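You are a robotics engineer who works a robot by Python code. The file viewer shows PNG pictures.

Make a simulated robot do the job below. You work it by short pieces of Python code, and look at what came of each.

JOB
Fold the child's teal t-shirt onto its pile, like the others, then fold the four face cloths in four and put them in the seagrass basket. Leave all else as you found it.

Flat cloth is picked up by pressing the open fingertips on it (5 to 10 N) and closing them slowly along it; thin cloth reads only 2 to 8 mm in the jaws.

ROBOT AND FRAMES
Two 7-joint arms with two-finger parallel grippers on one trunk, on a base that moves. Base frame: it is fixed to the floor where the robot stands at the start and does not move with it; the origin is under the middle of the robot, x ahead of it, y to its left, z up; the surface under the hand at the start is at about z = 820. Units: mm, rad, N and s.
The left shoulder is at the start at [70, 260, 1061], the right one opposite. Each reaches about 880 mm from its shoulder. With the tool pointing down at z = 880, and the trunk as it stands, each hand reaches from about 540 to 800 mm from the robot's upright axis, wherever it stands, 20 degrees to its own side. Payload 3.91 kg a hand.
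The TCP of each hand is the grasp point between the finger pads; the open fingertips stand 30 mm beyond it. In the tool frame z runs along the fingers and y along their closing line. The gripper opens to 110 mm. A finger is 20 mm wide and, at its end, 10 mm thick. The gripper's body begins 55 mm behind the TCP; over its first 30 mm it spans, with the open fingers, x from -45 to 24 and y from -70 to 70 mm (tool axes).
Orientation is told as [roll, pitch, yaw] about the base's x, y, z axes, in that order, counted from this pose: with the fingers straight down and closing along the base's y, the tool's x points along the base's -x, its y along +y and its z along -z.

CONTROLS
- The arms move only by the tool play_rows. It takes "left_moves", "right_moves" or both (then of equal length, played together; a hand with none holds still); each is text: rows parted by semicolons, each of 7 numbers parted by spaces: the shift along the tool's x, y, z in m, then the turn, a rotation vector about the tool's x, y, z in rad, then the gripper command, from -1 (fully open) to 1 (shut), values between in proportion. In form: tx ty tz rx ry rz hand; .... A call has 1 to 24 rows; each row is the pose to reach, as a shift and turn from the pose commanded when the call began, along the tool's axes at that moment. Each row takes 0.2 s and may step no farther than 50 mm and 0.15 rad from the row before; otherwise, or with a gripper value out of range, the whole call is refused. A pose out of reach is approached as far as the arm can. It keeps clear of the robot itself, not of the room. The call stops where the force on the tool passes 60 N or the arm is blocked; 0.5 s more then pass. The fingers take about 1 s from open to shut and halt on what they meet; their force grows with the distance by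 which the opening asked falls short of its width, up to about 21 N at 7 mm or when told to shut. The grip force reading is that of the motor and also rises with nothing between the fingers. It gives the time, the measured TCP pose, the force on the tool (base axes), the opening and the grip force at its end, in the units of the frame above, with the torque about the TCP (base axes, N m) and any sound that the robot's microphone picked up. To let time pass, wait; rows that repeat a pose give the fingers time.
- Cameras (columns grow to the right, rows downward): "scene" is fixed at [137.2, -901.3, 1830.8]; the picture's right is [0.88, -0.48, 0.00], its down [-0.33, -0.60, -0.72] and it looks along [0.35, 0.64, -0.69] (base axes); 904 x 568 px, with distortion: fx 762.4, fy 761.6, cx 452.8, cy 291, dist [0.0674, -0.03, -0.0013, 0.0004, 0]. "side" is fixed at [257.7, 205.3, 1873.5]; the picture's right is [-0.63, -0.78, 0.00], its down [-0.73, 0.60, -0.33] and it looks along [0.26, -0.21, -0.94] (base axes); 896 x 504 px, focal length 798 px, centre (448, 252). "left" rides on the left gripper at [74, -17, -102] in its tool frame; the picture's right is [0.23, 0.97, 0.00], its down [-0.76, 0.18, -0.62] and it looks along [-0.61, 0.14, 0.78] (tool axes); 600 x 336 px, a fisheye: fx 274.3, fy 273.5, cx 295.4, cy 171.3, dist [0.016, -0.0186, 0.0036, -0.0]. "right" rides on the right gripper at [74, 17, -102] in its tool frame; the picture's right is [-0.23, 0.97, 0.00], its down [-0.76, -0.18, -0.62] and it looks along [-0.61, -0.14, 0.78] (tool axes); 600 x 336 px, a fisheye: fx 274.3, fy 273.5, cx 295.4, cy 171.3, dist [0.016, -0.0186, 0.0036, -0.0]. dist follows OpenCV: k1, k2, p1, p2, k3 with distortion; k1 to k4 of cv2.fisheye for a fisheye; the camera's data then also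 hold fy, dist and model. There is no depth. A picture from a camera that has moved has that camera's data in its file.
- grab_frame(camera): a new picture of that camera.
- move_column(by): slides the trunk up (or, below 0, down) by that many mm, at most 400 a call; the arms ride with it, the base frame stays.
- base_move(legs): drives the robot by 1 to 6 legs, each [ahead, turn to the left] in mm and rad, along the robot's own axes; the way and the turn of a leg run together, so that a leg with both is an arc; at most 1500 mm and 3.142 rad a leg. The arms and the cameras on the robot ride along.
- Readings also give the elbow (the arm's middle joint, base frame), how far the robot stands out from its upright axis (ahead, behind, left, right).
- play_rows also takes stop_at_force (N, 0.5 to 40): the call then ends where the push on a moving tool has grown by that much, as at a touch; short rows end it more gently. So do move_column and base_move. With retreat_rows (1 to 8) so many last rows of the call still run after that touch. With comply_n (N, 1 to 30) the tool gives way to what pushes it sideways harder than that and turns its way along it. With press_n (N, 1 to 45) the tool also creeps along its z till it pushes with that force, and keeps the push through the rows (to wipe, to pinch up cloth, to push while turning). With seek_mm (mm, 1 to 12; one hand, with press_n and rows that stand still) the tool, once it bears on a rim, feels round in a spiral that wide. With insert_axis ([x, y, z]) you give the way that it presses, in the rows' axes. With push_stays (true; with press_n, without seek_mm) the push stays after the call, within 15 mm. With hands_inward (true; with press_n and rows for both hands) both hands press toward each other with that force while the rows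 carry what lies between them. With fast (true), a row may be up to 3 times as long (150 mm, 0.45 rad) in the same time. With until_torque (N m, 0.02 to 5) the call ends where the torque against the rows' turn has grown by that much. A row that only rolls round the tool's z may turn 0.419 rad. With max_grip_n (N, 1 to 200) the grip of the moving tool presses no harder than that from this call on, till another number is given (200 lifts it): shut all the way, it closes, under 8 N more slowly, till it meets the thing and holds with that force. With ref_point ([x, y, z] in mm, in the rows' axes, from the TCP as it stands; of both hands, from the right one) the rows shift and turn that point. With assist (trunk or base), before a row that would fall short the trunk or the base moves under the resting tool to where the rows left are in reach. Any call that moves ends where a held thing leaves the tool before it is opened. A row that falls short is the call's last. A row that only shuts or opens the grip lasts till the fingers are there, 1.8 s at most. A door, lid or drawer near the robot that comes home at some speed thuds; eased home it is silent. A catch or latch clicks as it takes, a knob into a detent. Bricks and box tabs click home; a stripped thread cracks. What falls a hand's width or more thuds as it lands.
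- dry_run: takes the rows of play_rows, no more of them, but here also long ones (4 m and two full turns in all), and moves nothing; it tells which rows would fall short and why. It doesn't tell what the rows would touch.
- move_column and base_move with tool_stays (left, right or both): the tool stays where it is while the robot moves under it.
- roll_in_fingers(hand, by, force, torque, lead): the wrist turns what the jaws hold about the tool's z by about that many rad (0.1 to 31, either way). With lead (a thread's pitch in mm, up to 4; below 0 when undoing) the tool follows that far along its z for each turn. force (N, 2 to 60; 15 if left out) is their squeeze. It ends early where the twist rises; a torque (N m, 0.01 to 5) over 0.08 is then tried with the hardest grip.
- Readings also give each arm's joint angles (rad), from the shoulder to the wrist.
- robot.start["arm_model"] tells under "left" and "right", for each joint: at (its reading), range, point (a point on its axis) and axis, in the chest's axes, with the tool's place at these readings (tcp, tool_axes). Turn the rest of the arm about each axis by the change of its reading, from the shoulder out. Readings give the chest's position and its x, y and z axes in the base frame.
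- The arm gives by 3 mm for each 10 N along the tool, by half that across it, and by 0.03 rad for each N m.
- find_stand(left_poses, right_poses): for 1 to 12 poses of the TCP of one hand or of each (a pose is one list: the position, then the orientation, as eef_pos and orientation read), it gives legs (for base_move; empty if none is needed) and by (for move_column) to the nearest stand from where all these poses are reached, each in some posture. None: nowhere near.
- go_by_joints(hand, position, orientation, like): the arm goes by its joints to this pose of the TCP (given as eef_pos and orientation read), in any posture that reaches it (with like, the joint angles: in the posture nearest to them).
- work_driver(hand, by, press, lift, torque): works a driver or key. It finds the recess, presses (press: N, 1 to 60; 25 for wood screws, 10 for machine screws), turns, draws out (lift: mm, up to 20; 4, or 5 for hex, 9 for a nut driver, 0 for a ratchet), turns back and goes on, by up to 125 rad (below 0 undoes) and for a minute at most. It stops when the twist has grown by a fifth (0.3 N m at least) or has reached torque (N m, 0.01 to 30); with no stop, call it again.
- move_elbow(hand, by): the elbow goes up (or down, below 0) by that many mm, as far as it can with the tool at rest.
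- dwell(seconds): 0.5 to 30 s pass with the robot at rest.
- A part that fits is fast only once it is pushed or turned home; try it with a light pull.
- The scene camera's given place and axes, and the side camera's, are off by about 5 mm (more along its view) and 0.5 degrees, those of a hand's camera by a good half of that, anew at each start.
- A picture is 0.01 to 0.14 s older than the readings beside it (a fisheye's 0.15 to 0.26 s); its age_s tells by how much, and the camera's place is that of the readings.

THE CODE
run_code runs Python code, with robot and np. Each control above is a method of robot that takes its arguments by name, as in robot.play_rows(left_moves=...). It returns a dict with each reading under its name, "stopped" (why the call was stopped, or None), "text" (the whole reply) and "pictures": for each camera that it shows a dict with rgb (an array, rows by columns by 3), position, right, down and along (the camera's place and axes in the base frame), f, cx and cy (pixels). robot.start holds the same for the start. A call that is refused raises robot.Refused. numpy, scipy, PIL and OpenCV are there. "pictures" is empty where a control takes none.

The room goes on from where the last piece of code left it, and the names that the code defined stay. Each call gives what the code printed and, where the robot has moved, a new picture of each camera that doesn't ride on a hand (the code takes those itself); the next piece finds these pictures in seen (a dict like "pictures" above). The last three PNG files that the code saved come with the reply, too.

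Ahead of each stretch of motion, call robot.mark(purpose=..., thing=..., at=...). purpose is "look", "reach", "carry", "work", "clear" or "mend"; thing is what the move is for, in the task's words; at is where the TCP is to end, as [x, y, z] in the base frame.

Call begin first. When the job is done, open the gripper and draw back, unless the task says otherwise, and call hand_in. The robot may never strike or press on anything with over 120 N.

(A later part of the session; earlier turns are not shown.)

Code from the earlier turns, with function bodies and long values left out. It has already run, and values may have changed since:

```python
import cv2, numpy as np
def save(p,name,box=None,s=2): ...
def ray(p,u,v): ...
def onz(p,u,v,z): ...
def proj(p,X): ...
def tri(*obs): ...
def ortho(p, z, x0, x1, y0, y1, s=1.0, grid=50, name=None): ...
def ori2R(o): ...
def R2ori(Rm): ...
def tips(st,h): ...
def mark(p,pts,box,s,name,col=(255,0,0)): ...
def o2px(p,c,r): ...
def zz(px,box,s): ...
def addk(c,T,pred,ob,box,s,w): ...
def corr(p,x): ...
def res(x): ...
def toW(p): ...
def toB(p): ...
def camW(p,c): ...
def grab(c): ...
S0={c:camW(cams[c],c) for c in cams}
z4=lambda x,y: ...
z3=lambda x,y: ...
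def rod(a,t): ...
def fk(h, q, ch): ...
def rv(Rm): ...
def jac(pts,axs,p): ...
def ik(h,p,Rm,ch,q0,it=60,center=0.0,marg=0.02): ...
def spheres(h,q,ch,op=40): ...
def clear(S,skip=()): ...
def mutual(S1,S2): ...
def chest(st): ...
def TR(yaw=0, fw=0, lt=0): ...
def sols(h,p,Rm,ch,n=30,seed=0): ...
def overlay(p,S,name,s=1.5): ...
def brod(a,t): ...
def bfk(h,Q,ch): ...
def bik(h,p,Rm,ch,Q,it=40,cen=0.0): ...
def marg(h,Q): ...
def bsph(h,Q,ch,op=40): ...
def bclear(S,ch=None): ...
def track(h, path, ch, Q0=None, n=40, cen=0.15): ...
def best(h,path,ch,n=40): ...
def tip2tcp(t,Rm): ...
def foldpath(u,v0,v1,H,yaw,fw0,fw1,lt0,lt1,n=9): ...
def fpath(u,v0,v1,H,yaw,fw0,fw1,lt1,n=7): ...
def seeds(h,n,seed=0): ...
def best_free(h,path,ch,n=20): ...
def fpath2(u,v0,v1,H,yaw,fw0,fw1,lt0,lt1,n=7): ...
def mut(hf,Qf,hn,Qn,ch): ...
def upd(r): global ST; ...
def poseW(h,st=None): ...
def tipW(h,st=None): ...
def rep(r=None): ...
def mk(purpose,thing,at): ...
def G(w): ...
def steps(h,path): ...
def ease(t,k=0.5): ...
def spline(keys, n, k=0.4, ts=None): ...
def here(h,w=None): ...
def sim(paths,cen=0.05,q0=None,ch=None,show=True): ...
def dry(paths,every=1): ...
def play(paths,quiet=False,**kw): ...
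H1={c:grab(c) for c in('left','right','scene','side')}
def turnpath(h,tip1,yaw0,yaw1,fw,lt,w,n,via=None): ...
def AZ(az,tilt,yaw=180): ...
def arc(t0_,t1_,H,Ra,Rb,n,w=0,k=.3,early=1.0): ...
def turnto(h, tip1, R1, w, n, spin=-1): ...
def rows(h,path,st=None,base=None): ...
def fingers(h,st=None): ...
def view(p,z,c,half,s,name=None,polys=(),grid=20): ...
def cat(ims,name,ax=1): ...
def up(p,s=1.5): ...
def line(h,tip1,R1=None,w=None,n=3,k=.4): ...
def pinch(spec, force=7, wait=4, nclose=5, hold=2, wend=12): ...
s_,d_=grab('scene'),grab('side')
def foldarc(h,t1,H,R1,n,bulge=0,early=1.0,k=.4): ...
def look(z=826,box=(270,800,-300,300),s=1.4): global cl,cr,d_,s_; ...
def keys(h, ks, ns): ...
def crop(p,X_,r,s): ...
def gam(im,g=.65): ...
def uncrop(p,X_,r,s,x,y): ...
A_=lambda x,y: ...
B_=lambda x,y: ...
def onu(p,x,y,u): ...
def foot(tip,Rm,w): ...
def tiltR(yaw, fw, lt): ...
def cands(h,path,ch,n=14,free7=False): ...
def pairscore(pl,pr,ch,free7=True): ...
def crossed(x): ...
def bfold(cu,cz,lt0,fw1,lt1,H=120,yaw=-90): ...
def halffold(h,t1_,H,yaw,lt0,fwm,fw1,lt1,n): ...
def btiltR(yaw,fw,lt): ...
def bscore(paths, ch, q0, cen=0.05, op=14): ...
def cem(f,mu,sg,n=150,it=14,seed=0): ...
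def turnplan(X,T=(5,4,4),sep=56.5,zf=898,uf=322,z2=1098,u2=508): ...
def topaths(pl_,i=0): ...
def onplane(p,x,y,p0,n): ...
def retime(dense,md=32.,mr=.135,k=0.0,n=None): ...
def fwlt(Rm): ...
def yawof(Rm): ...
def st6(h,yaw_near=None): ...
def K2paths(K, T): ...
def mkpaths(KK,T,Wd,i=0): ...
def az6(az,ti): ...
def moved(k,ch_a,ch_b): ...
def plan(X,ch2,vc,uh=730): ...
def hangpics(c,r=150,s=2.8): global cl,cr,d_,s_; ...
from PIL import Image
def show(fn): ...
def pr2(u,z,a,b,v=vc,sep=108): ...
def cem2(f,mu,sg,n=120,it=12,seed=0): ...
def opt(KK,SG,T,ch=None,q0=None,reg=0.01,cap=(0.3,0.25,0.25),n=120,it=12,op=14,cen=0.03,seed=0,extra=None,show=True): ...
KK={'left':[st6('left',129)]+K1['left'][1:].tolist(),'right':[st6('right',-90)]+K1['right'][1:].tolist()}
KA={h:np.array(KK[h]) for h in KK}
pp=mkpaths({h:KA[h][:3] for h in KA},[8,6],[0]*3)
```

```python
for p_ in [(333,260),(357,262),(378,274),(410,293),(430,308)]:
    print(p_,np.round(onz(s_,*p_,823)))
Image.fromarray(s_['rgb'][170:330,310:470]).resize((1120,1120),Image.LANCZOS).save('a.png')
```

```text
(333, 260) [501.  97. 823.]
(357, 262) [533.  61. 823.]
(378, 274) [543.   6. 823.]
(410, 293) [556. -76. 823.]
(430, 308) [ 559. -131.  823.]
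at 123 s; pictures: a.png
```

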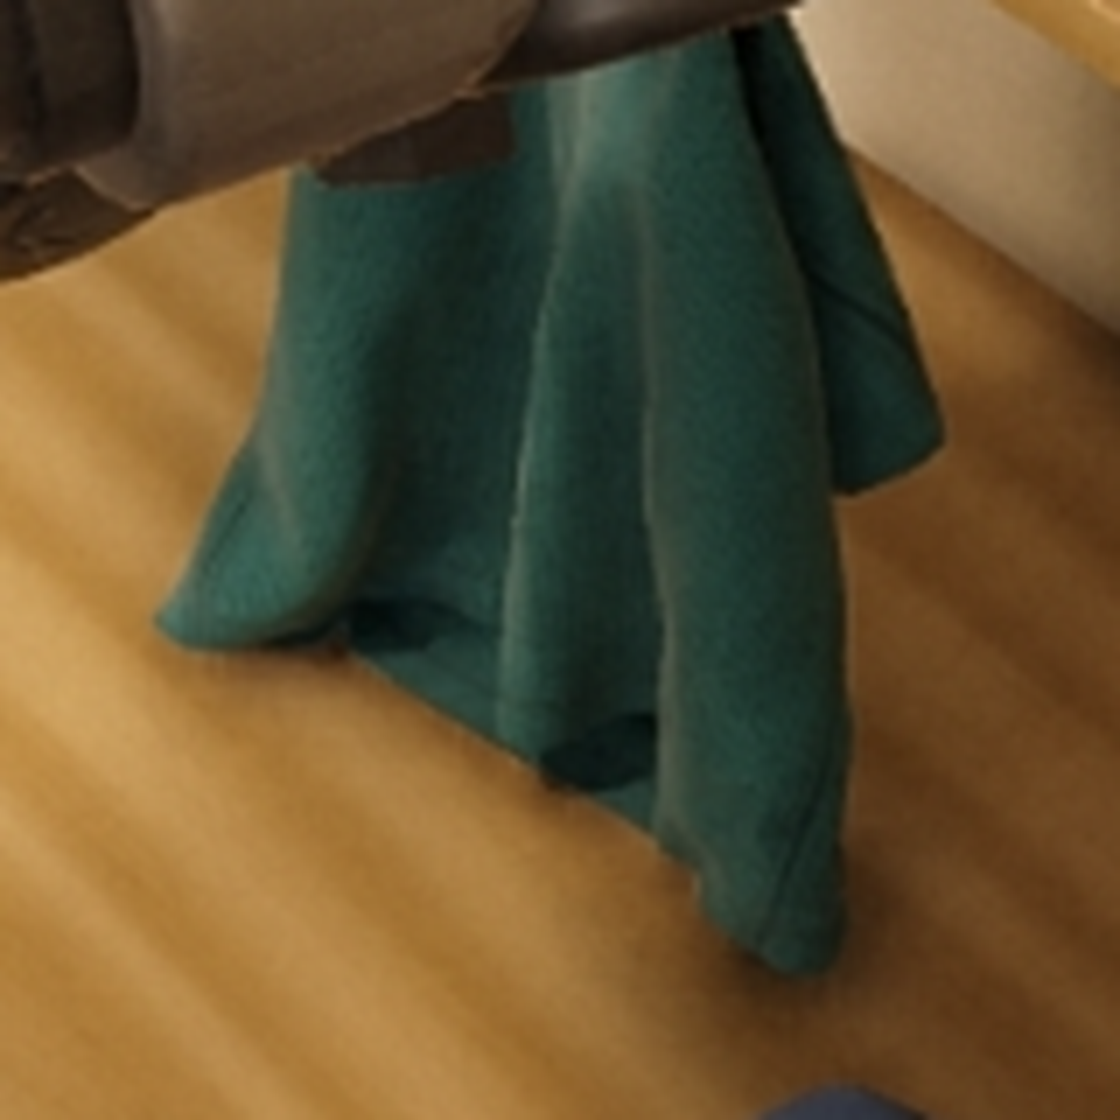

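```python
ks=[pr2(525,1122,(115,48,-26),(-142,55,25)),pr2(440,1085,(110,40,-25),(-136,42,25))]
KK={'left':[st6('left',120)]+[k[0] for k in ks],'right':[st6('right',-140)]+[k[1] for k in ks]}
sg=[[0]*6]+[[0,0,0,5,6,5]]*2
T=[4,4]
K1,qe=opt(KK,{'left':sg,'right':sg},T,cap=(0.3,0.24,0.25),it=6)
pp=mkpaths(K1,T,[0]*3)
print([steps(h,pp[h]) for h in pp]); sim(pp,0.03)
mk('mend','teal t-shirt',(420,60,1105))
play(pp)
hangpics((520,5,900),r=150,s=3)
```

```text
score 0.0 [[0.49 0.39 0.33 0.35 0.38]]
left [[592, 61, 1100, 122, 60, -29], [525, 59, 1122, 115, 48, -26], [440, 59, 1085, 110, 40, -25]] endq [ 1.7   0.32 -1.93  2.27 -1.07 -0.86 -0.97]
right [[593, -47, 1101, -146, 71, 24], [525, -49, 1122, -142, 55, 25], [440, -49, 1085, -136, 42, 25]] endq [ 1.54  0.35 -1.73  2.27 -1.3  -0.91 -0.52]
[(np.float64(26.7), np.float64(0.06)), (np.float64(26.0), np.float64(0.082))]
left end q [ 1.7   0.32 -1.93  2.27 -1.07 -0.86 -0.97] margin 0.25 at 7 clear 39.0 0 (39, 'shelf/body') err 0.0 at 7
right end q [ 1.55  0.35 -1.74  2.27 -1.29 -0.91 -0.51] margin 0.18 at 6 clear 35.0 0 (35, 'shelf/body') err 0.0 at 2
 mutual (38, 'body/body')
t 126.3 stopped None chest [ -67.8    7.9 1359.6] -0.4
  left tip [ 440.9   58.7 1085.9] z [ 0.61 -0.34 -0.72] y [-0.78 -0.43 -0.45] op 2.6 gf 2.3 F [ 0.8 -0.3  0.1] q [ 1.7   0.33 -1.93  2.27 -1.07 -0.86 -0.97] (127, 'shelf/body')
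  right tip [ 440.   -49.5 1084.7] z [ 0.63  0.33 -0.7 ] y [ 0.62 -0.76  0.2 ] op 2.3 gf 3.9 F [-0.  -0.2 -0.4] q [ 1.61  0.34 -1.82  2.28 -1.21 -0.91 -0.5 ] (130, 'shelf/body')
at 128 s; pictures: scene, side, a.png, b.png
```

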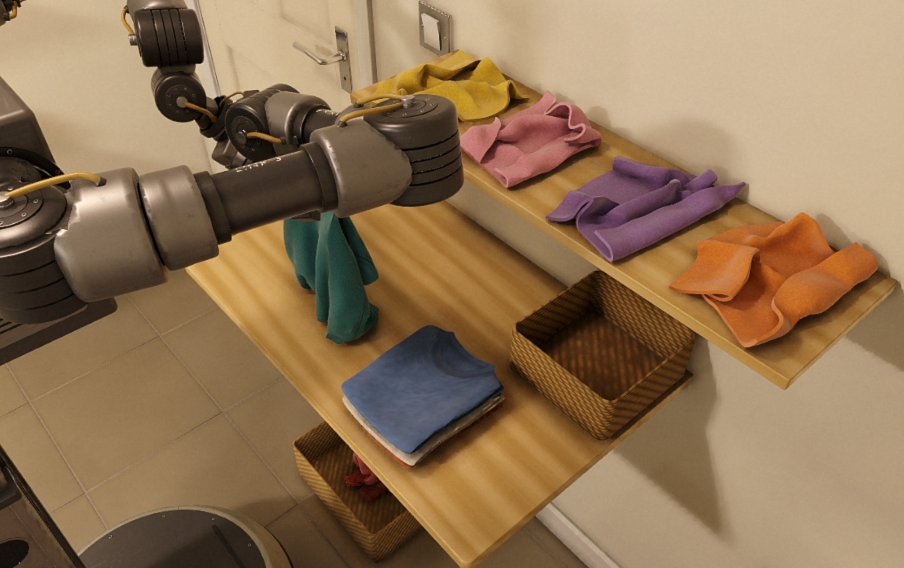

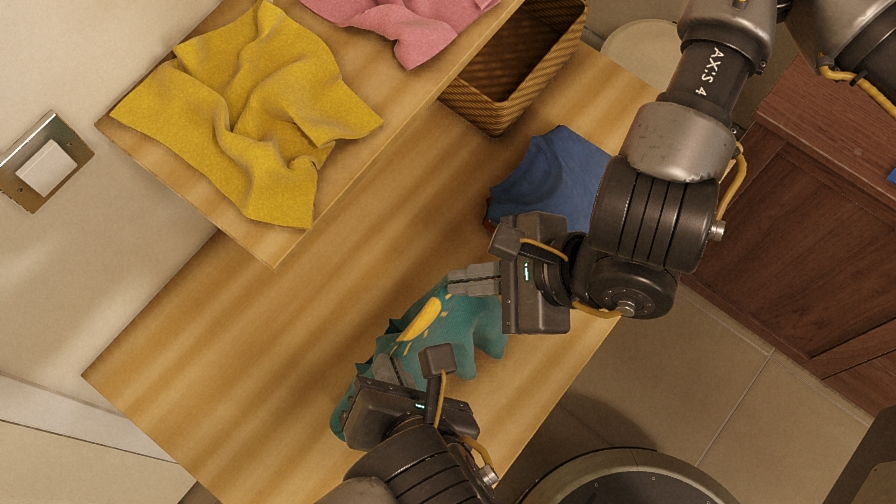

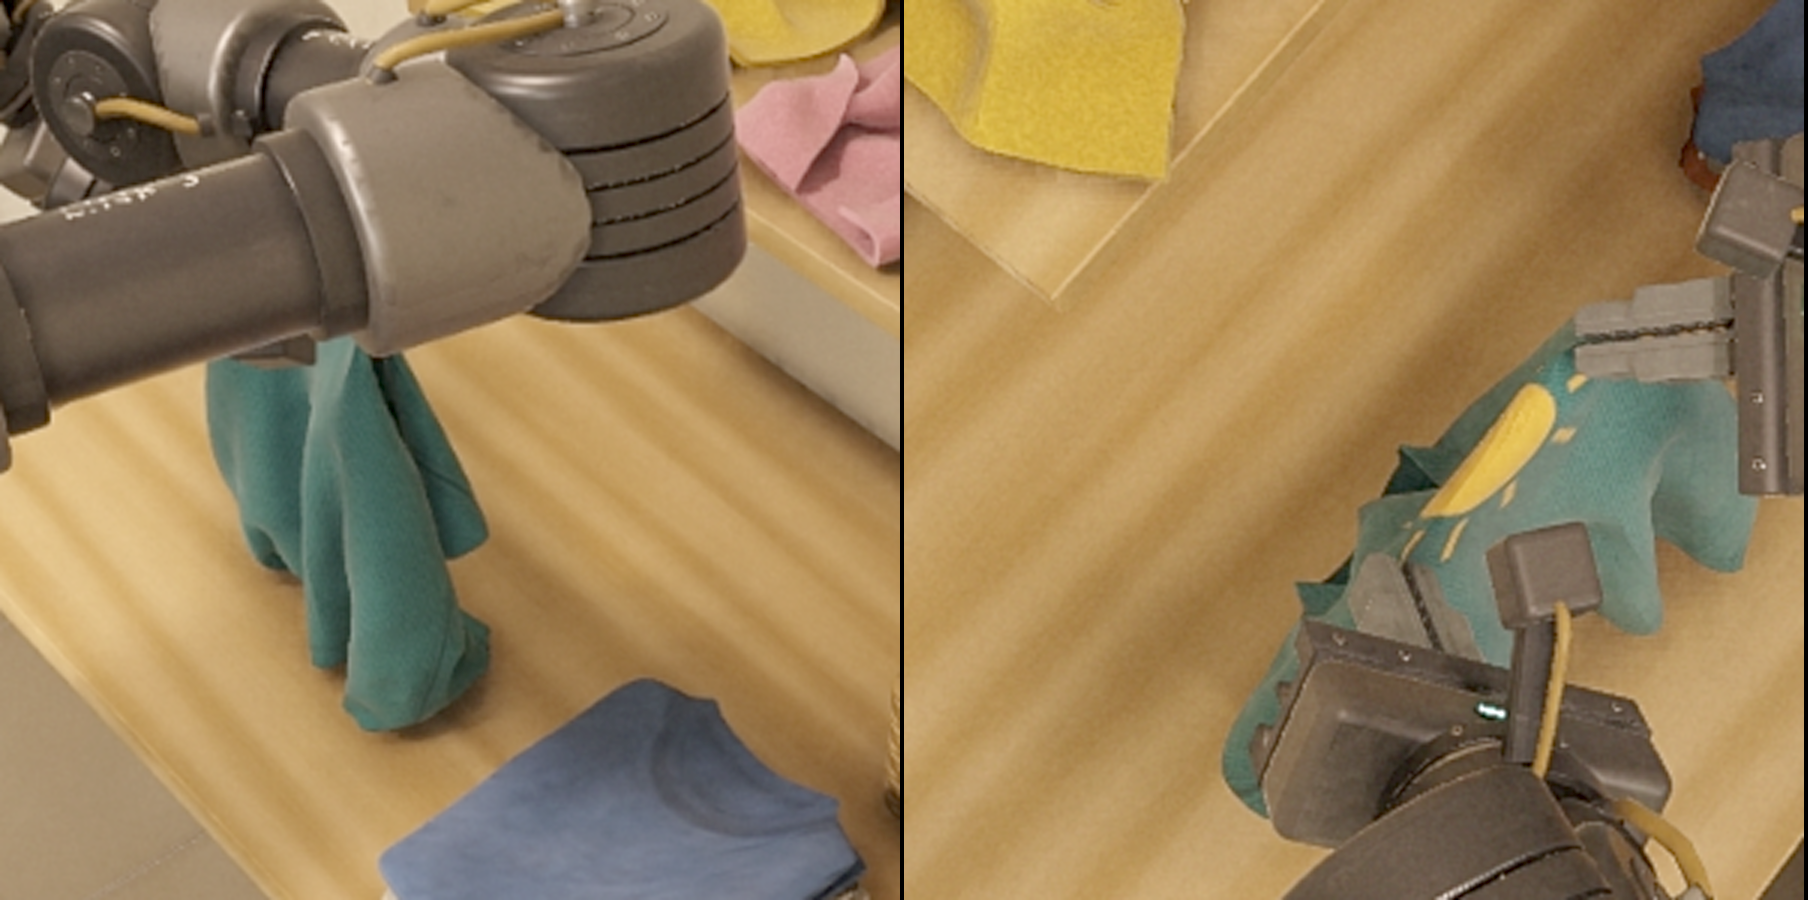

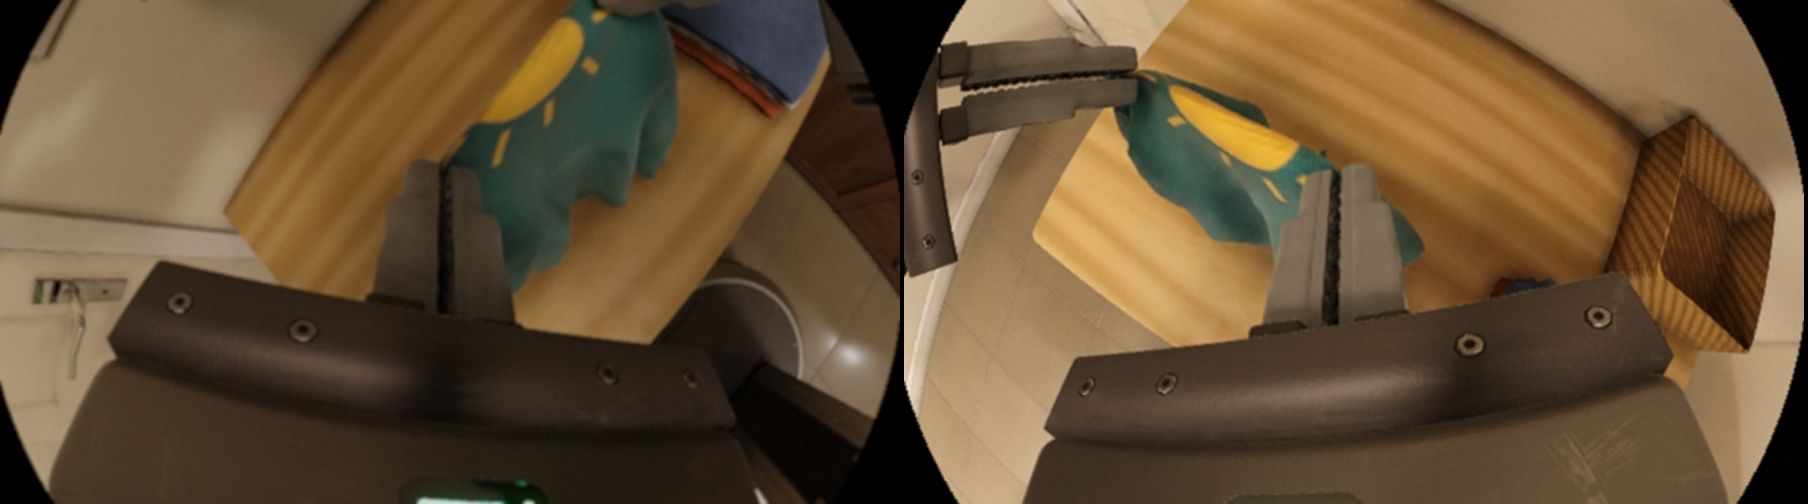

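```python
ks=[pr2(490,1135,(115,48,-26),(-142,55,25)),pr2(592,1126,(128,68,-29),(-150,74,25)),pr2(560,1078,(122,58,-28),(-145,65,25)),pr2(470,985,(110,42,-25),(-137,45,25)),pr2(375,895,(101,21,-24),(-137,29,24)),pr2(312,848,(96,7,-26),(-135,16,25))]
KK={'left':[st6('left',120)]+[k[0] for k in ks],'right':[st6('right',-140)]+[k[1] for k in ks]}
sg=[[0]*6]+[[0,0,0,8,6,6]]*6
T=[3,5,3,4,4,3]
K1,qe=opt(KK,{'left':sg,'right':sg},T,cap=(0.3,0.22,0.22),it=10)
pp=mkpaths(K1,T,[0]*7)
print([steps(h,pp[h]) for h in pp]); sim(pp,0.03); dry(pp)
```

```text
score -0.001 [[0.51 0.35 0.49 0.28 0.28]]
left [[441, 59, 1086, 110, 40, -25], [490, 59, 1135, 116, 48, -26], [592, 59, 1126, 124, 65, -32], [560, 59, 1078, 120, 59, -28], [470, 59, 985, 113, 43, -24], [375, 59, 895, 100, 21, -23], [312, 59, 848, 96, 6, -24]] endq [ 1.26  0.39 -2.16  1.94 -0.49 -0.53 -1.8 ]
right [[440, -49, 1085, -136, 42, 25], [490, -49, 1135, -140, 52, 28], [592, -49, 1126, -149, 72, 26], [560, -49, 1078, -142, 65, 22], [470, -49, 985, -137, 44, 25], [375, -49, 895, -141, 30, 23], [312, -49, 848, -133, 16, 26]] endq [ 1.25  0.38 -2.26  2.01 -0.28 -0.75 -1.27]
[(np.float64(33.0), np.float64(0.104)), (np.float64(32.3), np.float64(0.107))]
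left end q [ 1.26  0.39 -2.15  1.94 -0.49 -0.53 -1.8 ] margin 0.26 at 0 clear 35.0 7 (35, 'shelf/body') err 0.0 at 0
right end q [ 1.24  0.39 -2.25  2.01 -0.29 -0.75 -1.27] margin 0.24 at 0 clear 28.0 7 (26, 'shelf/finger') err 0.0 at 4
 mutual (28, 'body/body')
dry: every row is in reach
at 129 s; pictures: scene, side
```

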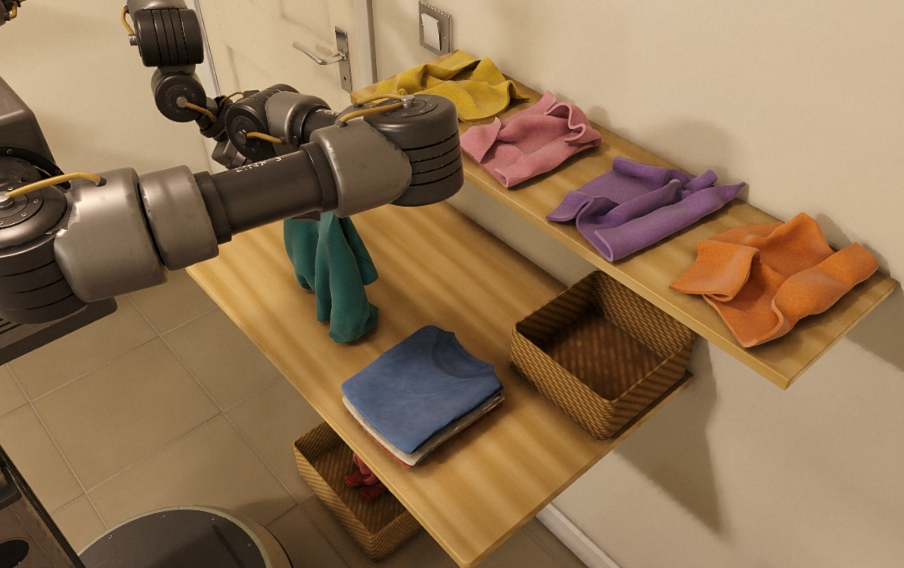

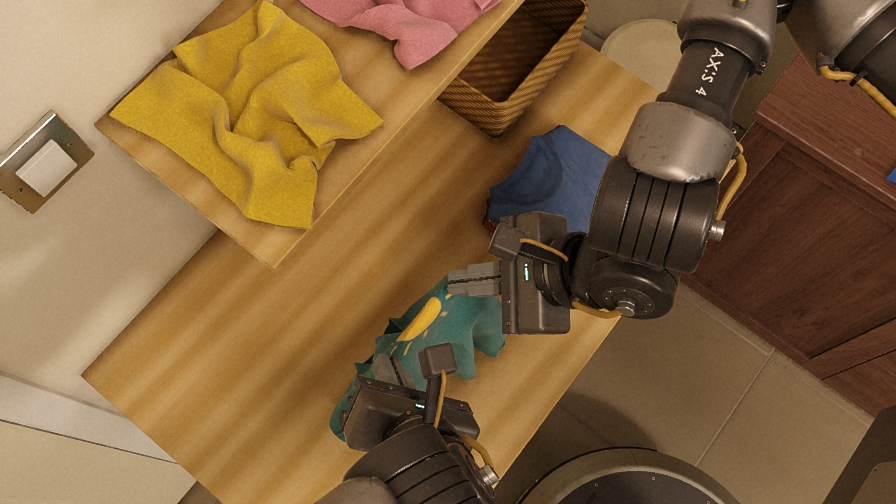

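```python
for h in K1:
    K1[h][2,0]=598; K1[h][3,0]=570; K1[h][3,2]=1072; K1[h][4,0]=480
pp=mkpaths({h:K1[h][:5] for h in K1},T[:4],[0]*5)
sim(pp,0.03)
mk('mend','teal t-shirt',(460,60,1005))
play(pp)
hangpics((520,5,880),r=150,s=3)
```

```text
left end q [ 1.46  0.38 -2.06  2.   -0.54 -0.97 -1.53] margin 0.26 at 0 clear 30.0 7 (30, 'shelf/body') err 0.0 at 0
right end q [ 1.53  0.33 -2.2   2.01 -0.41 -0.99 -1.1 ] margin 0.24 at 0 clear 22.0 7 (22, 'shelf/body') err 0.0 at 4
 mutual (28, 'body/body')
t 132.3 stopped None chest [ -67.6    8.3 1360.7] -0.4
  left tip [479.   59.1 984.2] z [ 0.64 -0.32 -0.7 ] y [-0.75 -0.48 -0.47] op 2.6 gf 3.2 F [ 0.7 -0.3  0.2] q [ 1.47  0.37 -2.08  2.   -0.53 -0.97 -1.52] (118, 'shelf/cam')
  right tip [479.9 -48.9 985.2] z [ 0.66  0.32 -0.68] y [ 0.6  -0.77  0.22] op 2.3 gf 4.0 F [ 0.  -0.3 -0.4] q [ 1.52  0.34 -2.19  2.   -0.41 -0.99 -1.12] (100, 'shelf/cam')
at 133 s; pictures: scene, side, a.png, b.png
```

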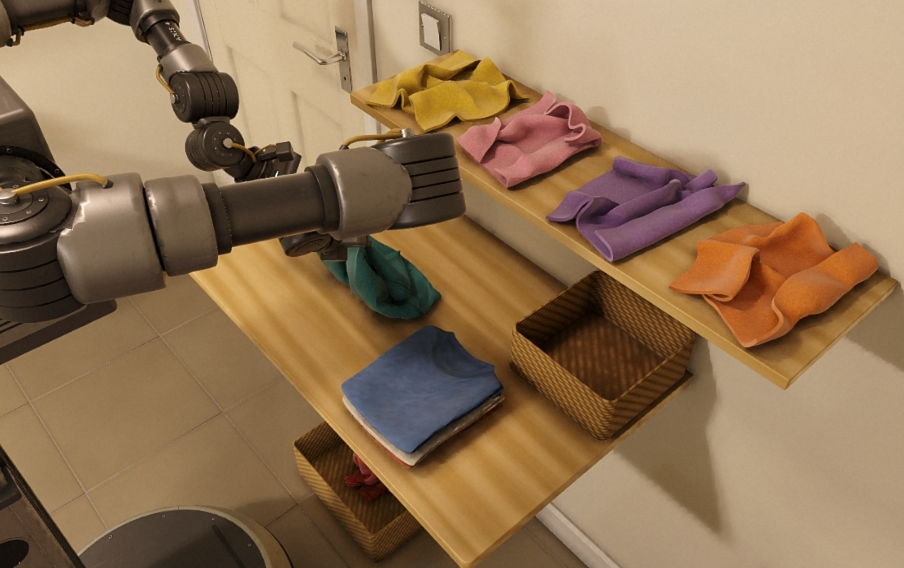

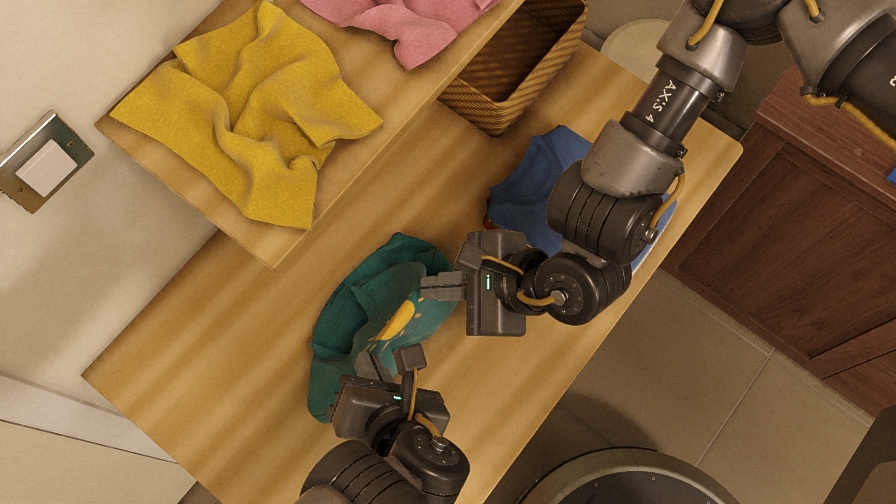

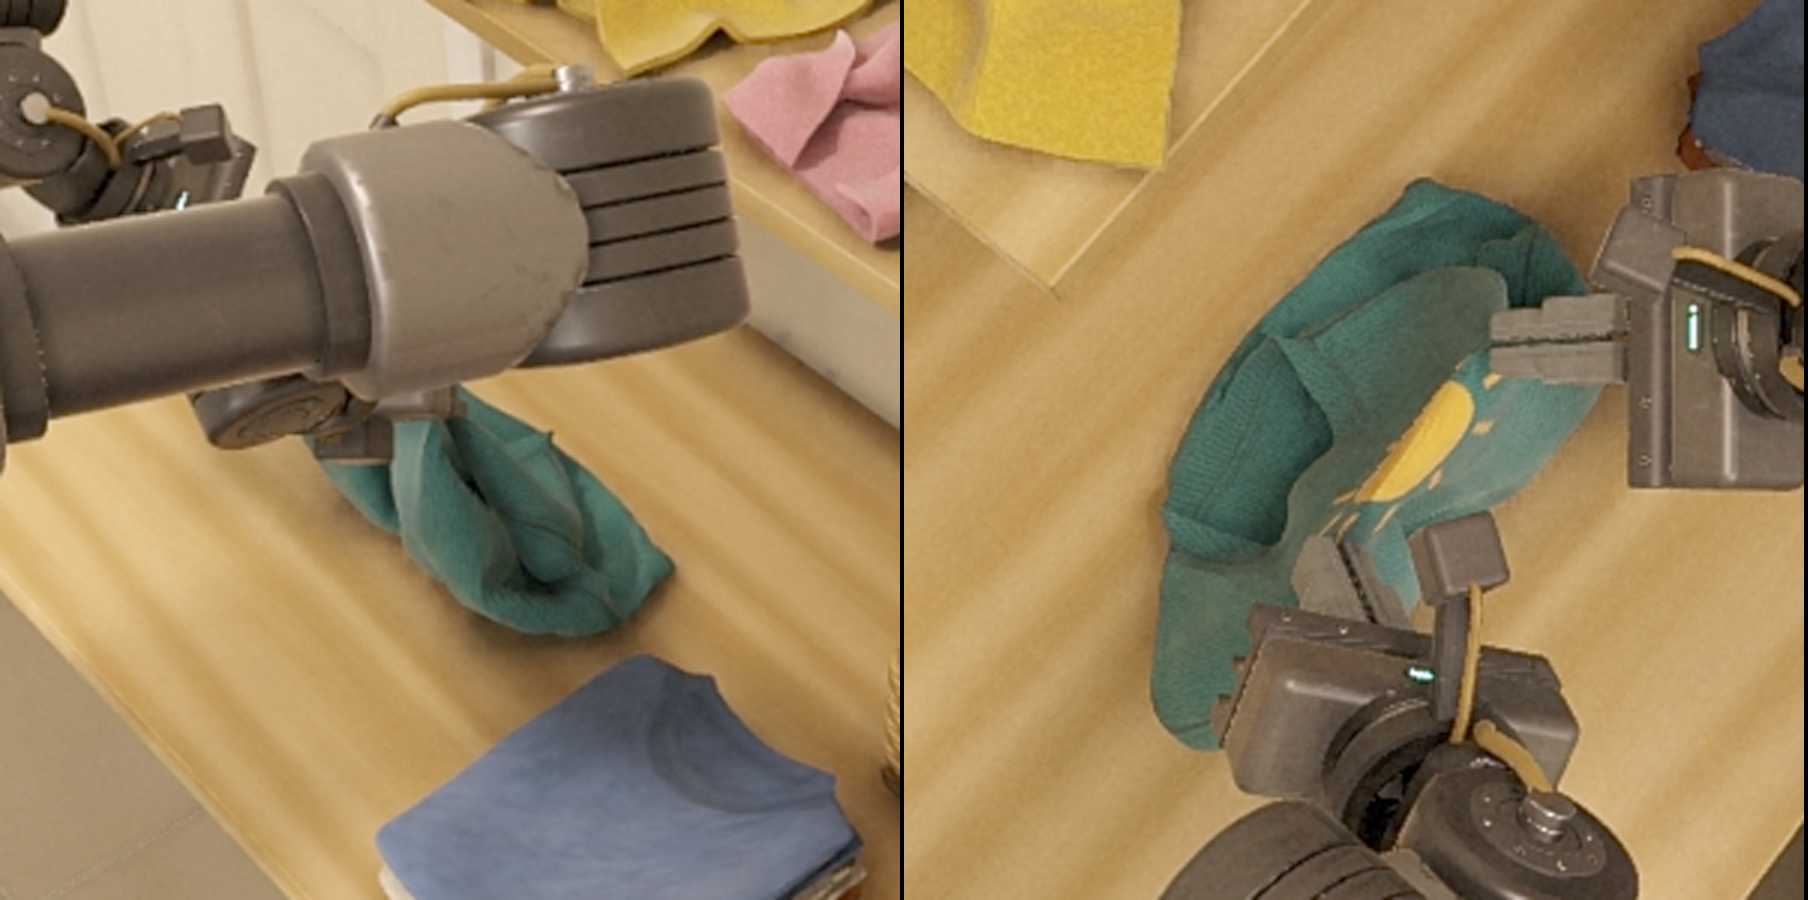

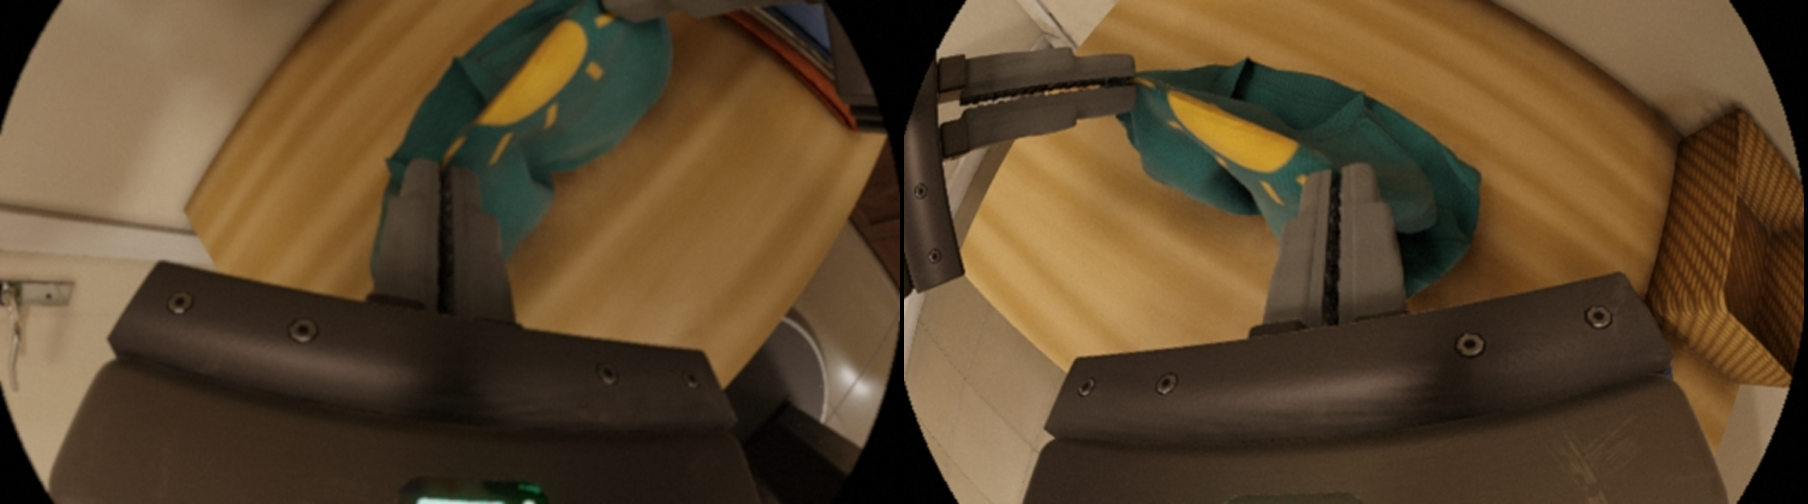

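```python
KK={h:np.array([st6(h,K1[h][4,3]),K1[h][5],K1[h][6]]) for h in K1}
for h in KK: KK[h][1,:3:2]=(385,905); KK[h][2,:3:2]=(318,846)
pp=mkpaths(KK,[5,4],[0]*3); print([steps(h,pp[h]) for h in pp]); sim(pp,0.03)
mk('mend','teal t-shirt',(315,70,873))
play(pp)
look(z=835,box=(250,800,-300,300),s=1.4)
```

```text
[(np.float64(23.4), np.float64(0.087)), (np.float64(24.6), np.float64(0.07))]
left end q [ 1.26  0.38 -2.16  1.92 -0.48 -0.51 -1.81] margin 0.4 at 8 clear 87.0 8 (78, 'counter/finger') err 0.0 at 0
right end q [ 1.23  0.4  -2.23  1.99 -0.3  -0.73 -1.29] margin 0.33 at 8 clear 53.0 8 (53, 'pile/body') err 0.0 at 0
 mutual (60, 'cam/cam')
t 135.1 stopped None chest [ -67.8    8.4 1360.8] -0.4
  left tip [318.4  58.8 846.8] z [ 0.1  -0.41 -0.91] y [-0.99 -0.12 -0.06] op 2.6 gf 2.5 F [1.3 0.  0.8] q [ 1.25  0.39 -2.14  1.92 -0.49 -0.52 -1.81] (80, 'counter/finger')
  right tip [317.2 -49.4 846.6] z [ 0.25  0.41 -0.87] y [ 0.74 -0.66 -0.1 ] op 2.3 gf 4.0 F [ 0.3  0.  -0.3] q [ 1.19  0.42 -2.16  1.99 -0.36 -0.74 -1.31] (54, 'pile/body')
at 135 s; pictures: scene, side, a.png, b.png
```

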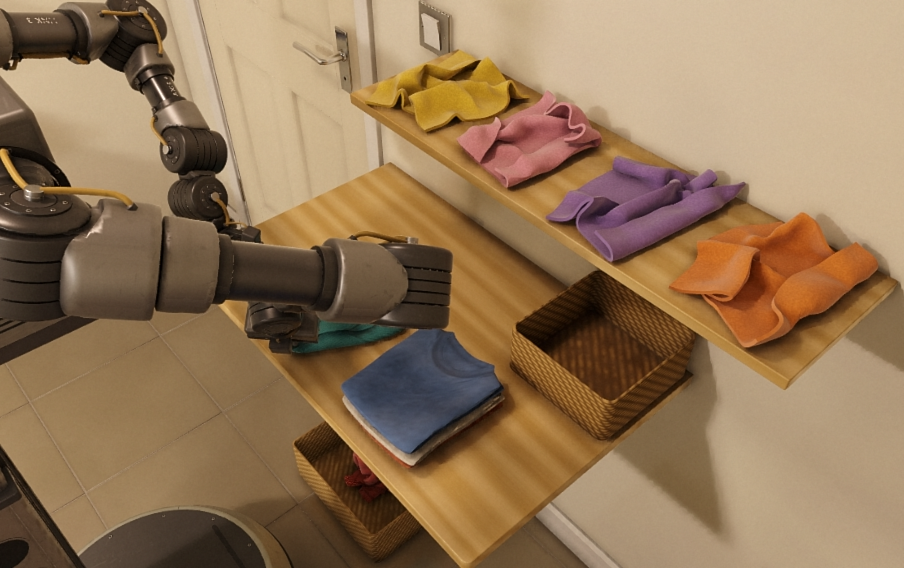

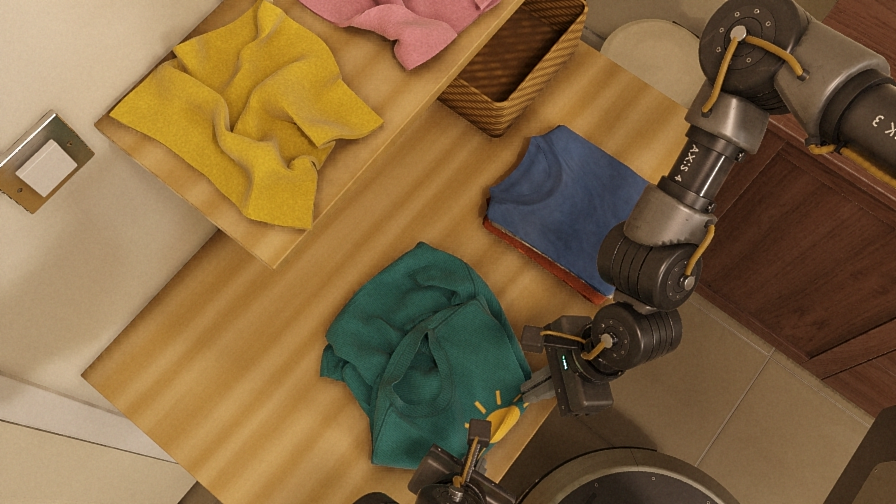

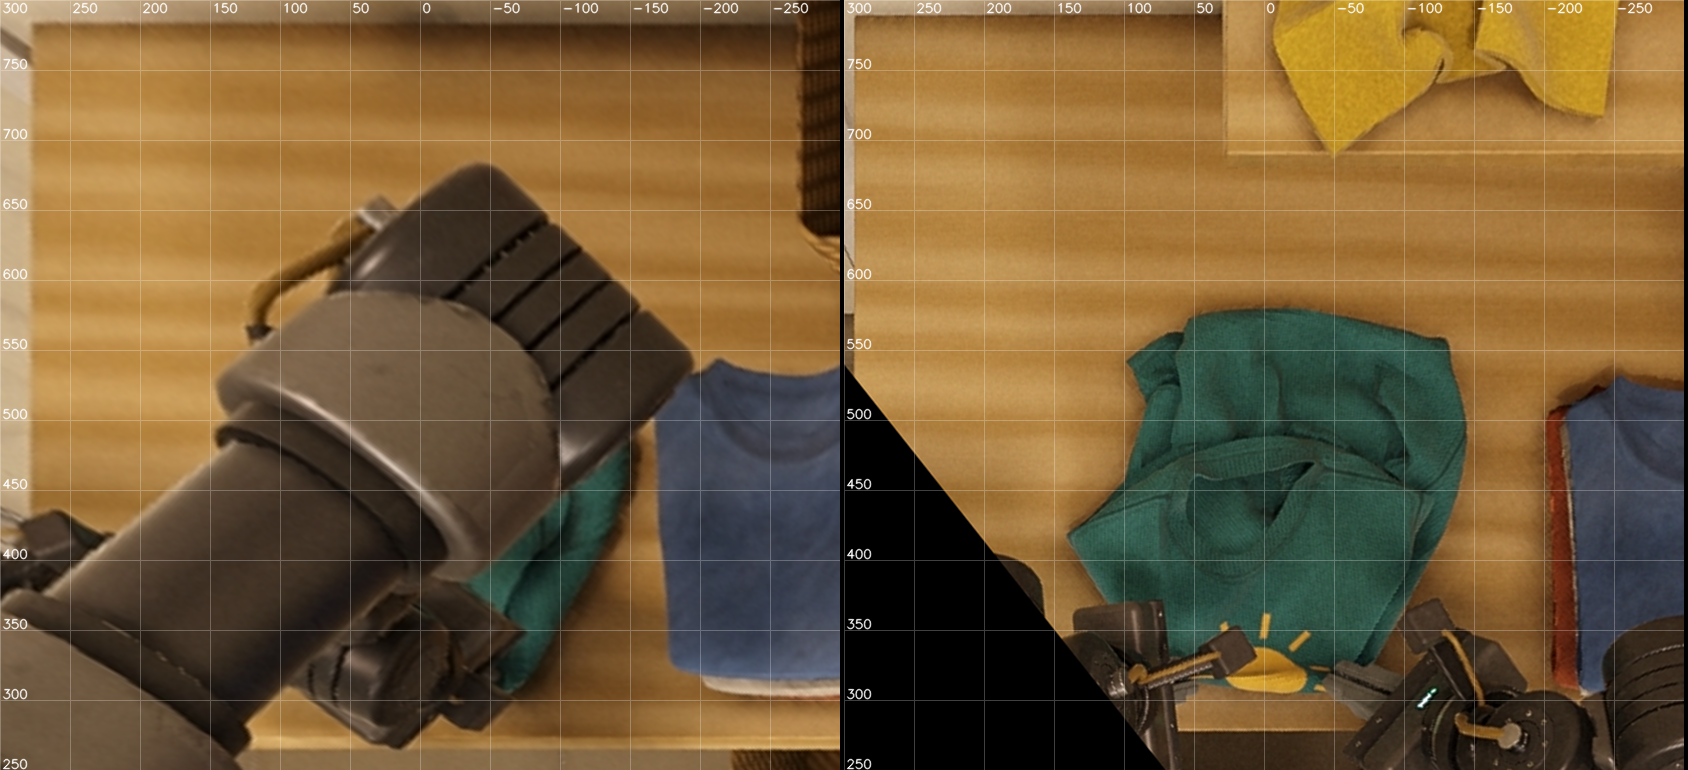

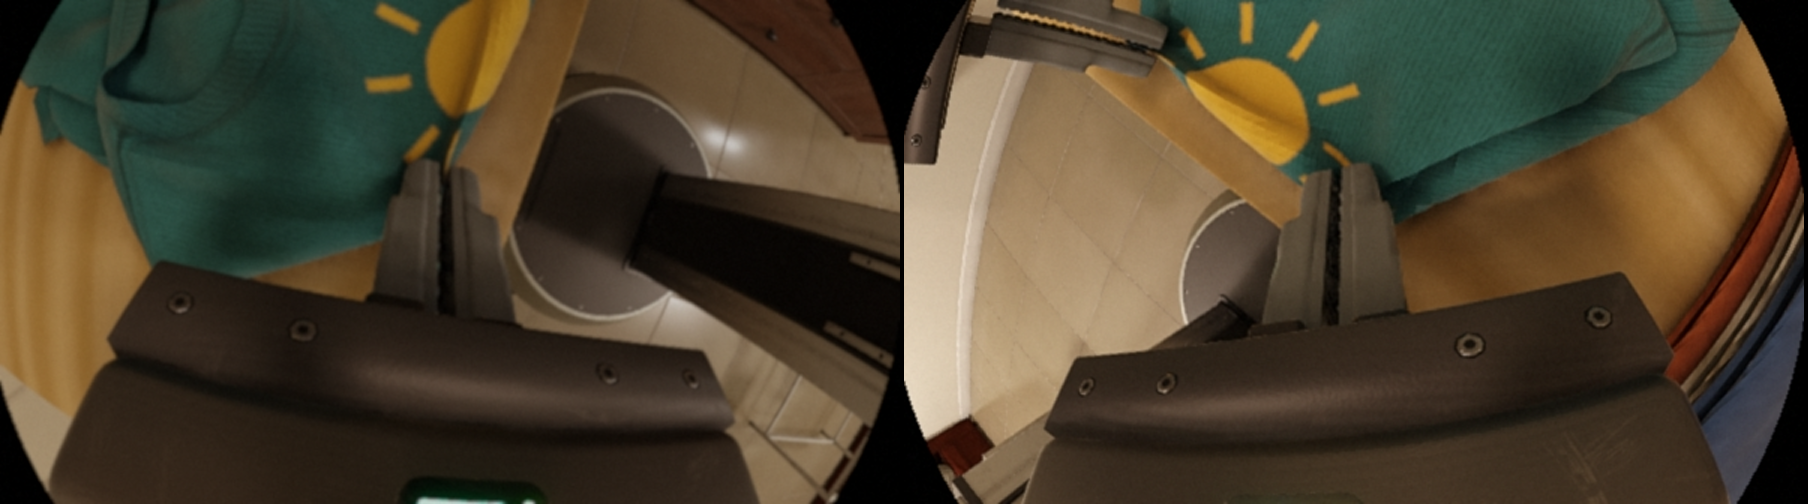

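```python
Image.fromarray(gam(d_['rgb'][220:490,300:570],0.6)).resize((1350,1350),Image.LANCZOS).save('a.png')
im=view(d_,828,(490,0),170,4)
Image.fromarray(gam(np.array(im),0.65)).save('b.png')
```

```text
at 135 s; pictures: a.png, b.png
```

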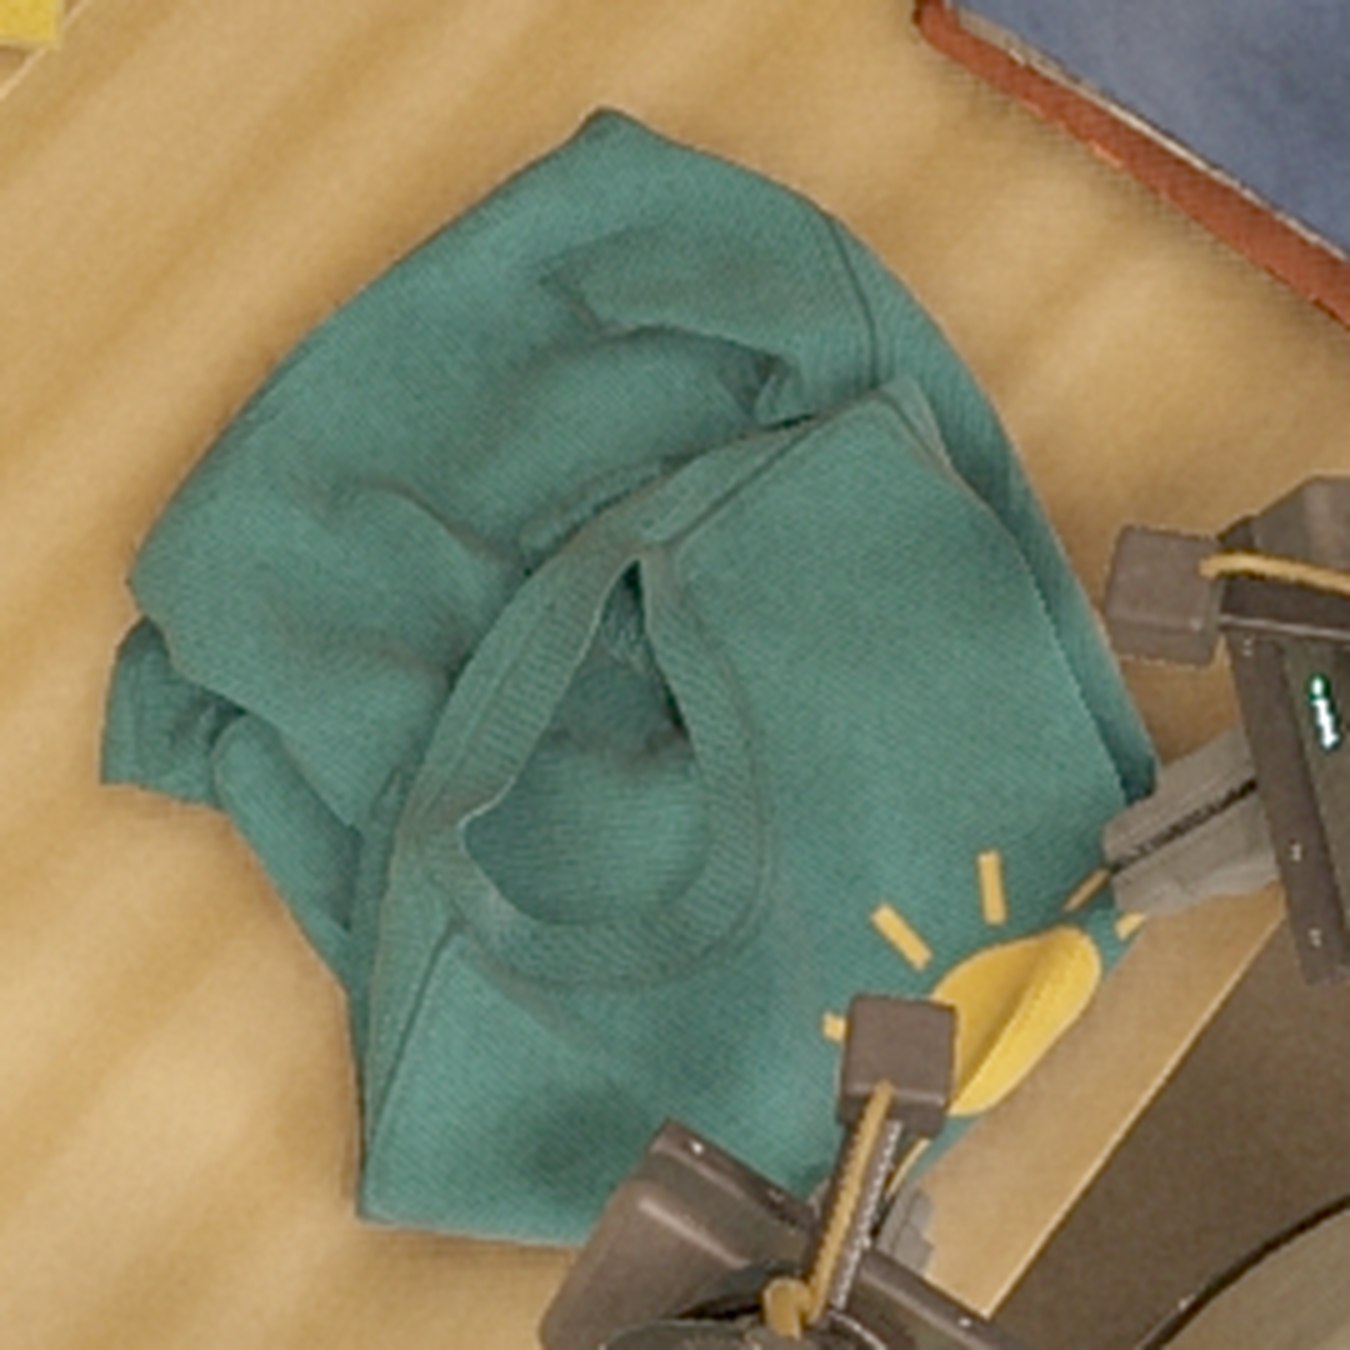

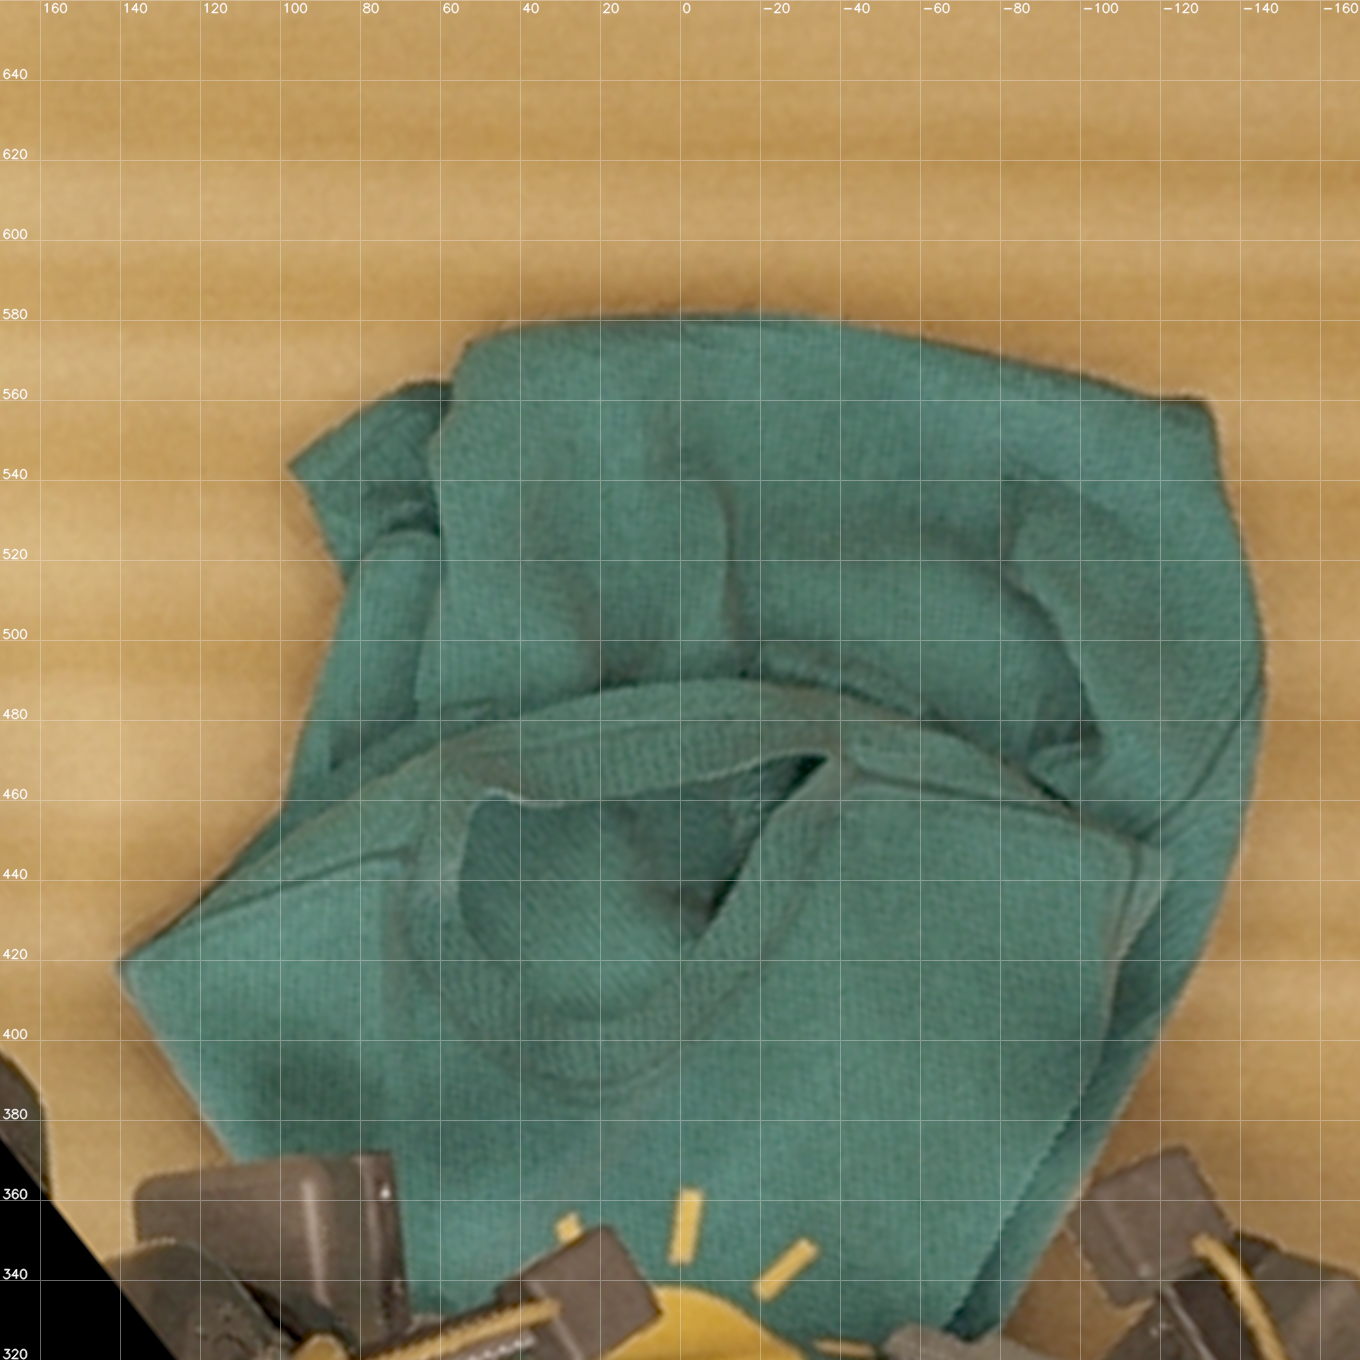

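```python
print(type(S0), list(S0.keys()) if isinstance(S0,dict) else '')
print(type(H1), list(H1.keys()) if isinstance(H1,dict) else '')
try:
    cat([ortho(S0['scene'],825,250,800,-300,320,1.4),ortho(S0['side'],825,250,800,-300,320,1.4)],'a.png')
except Exception as e: print(e)
```

```text
<class 'dict'> ['scene', 'side', 'right', 'left']
<class 'dict'> ['left', 'right', 'scene', 'side']
at 135 s; pictures: a.png
```

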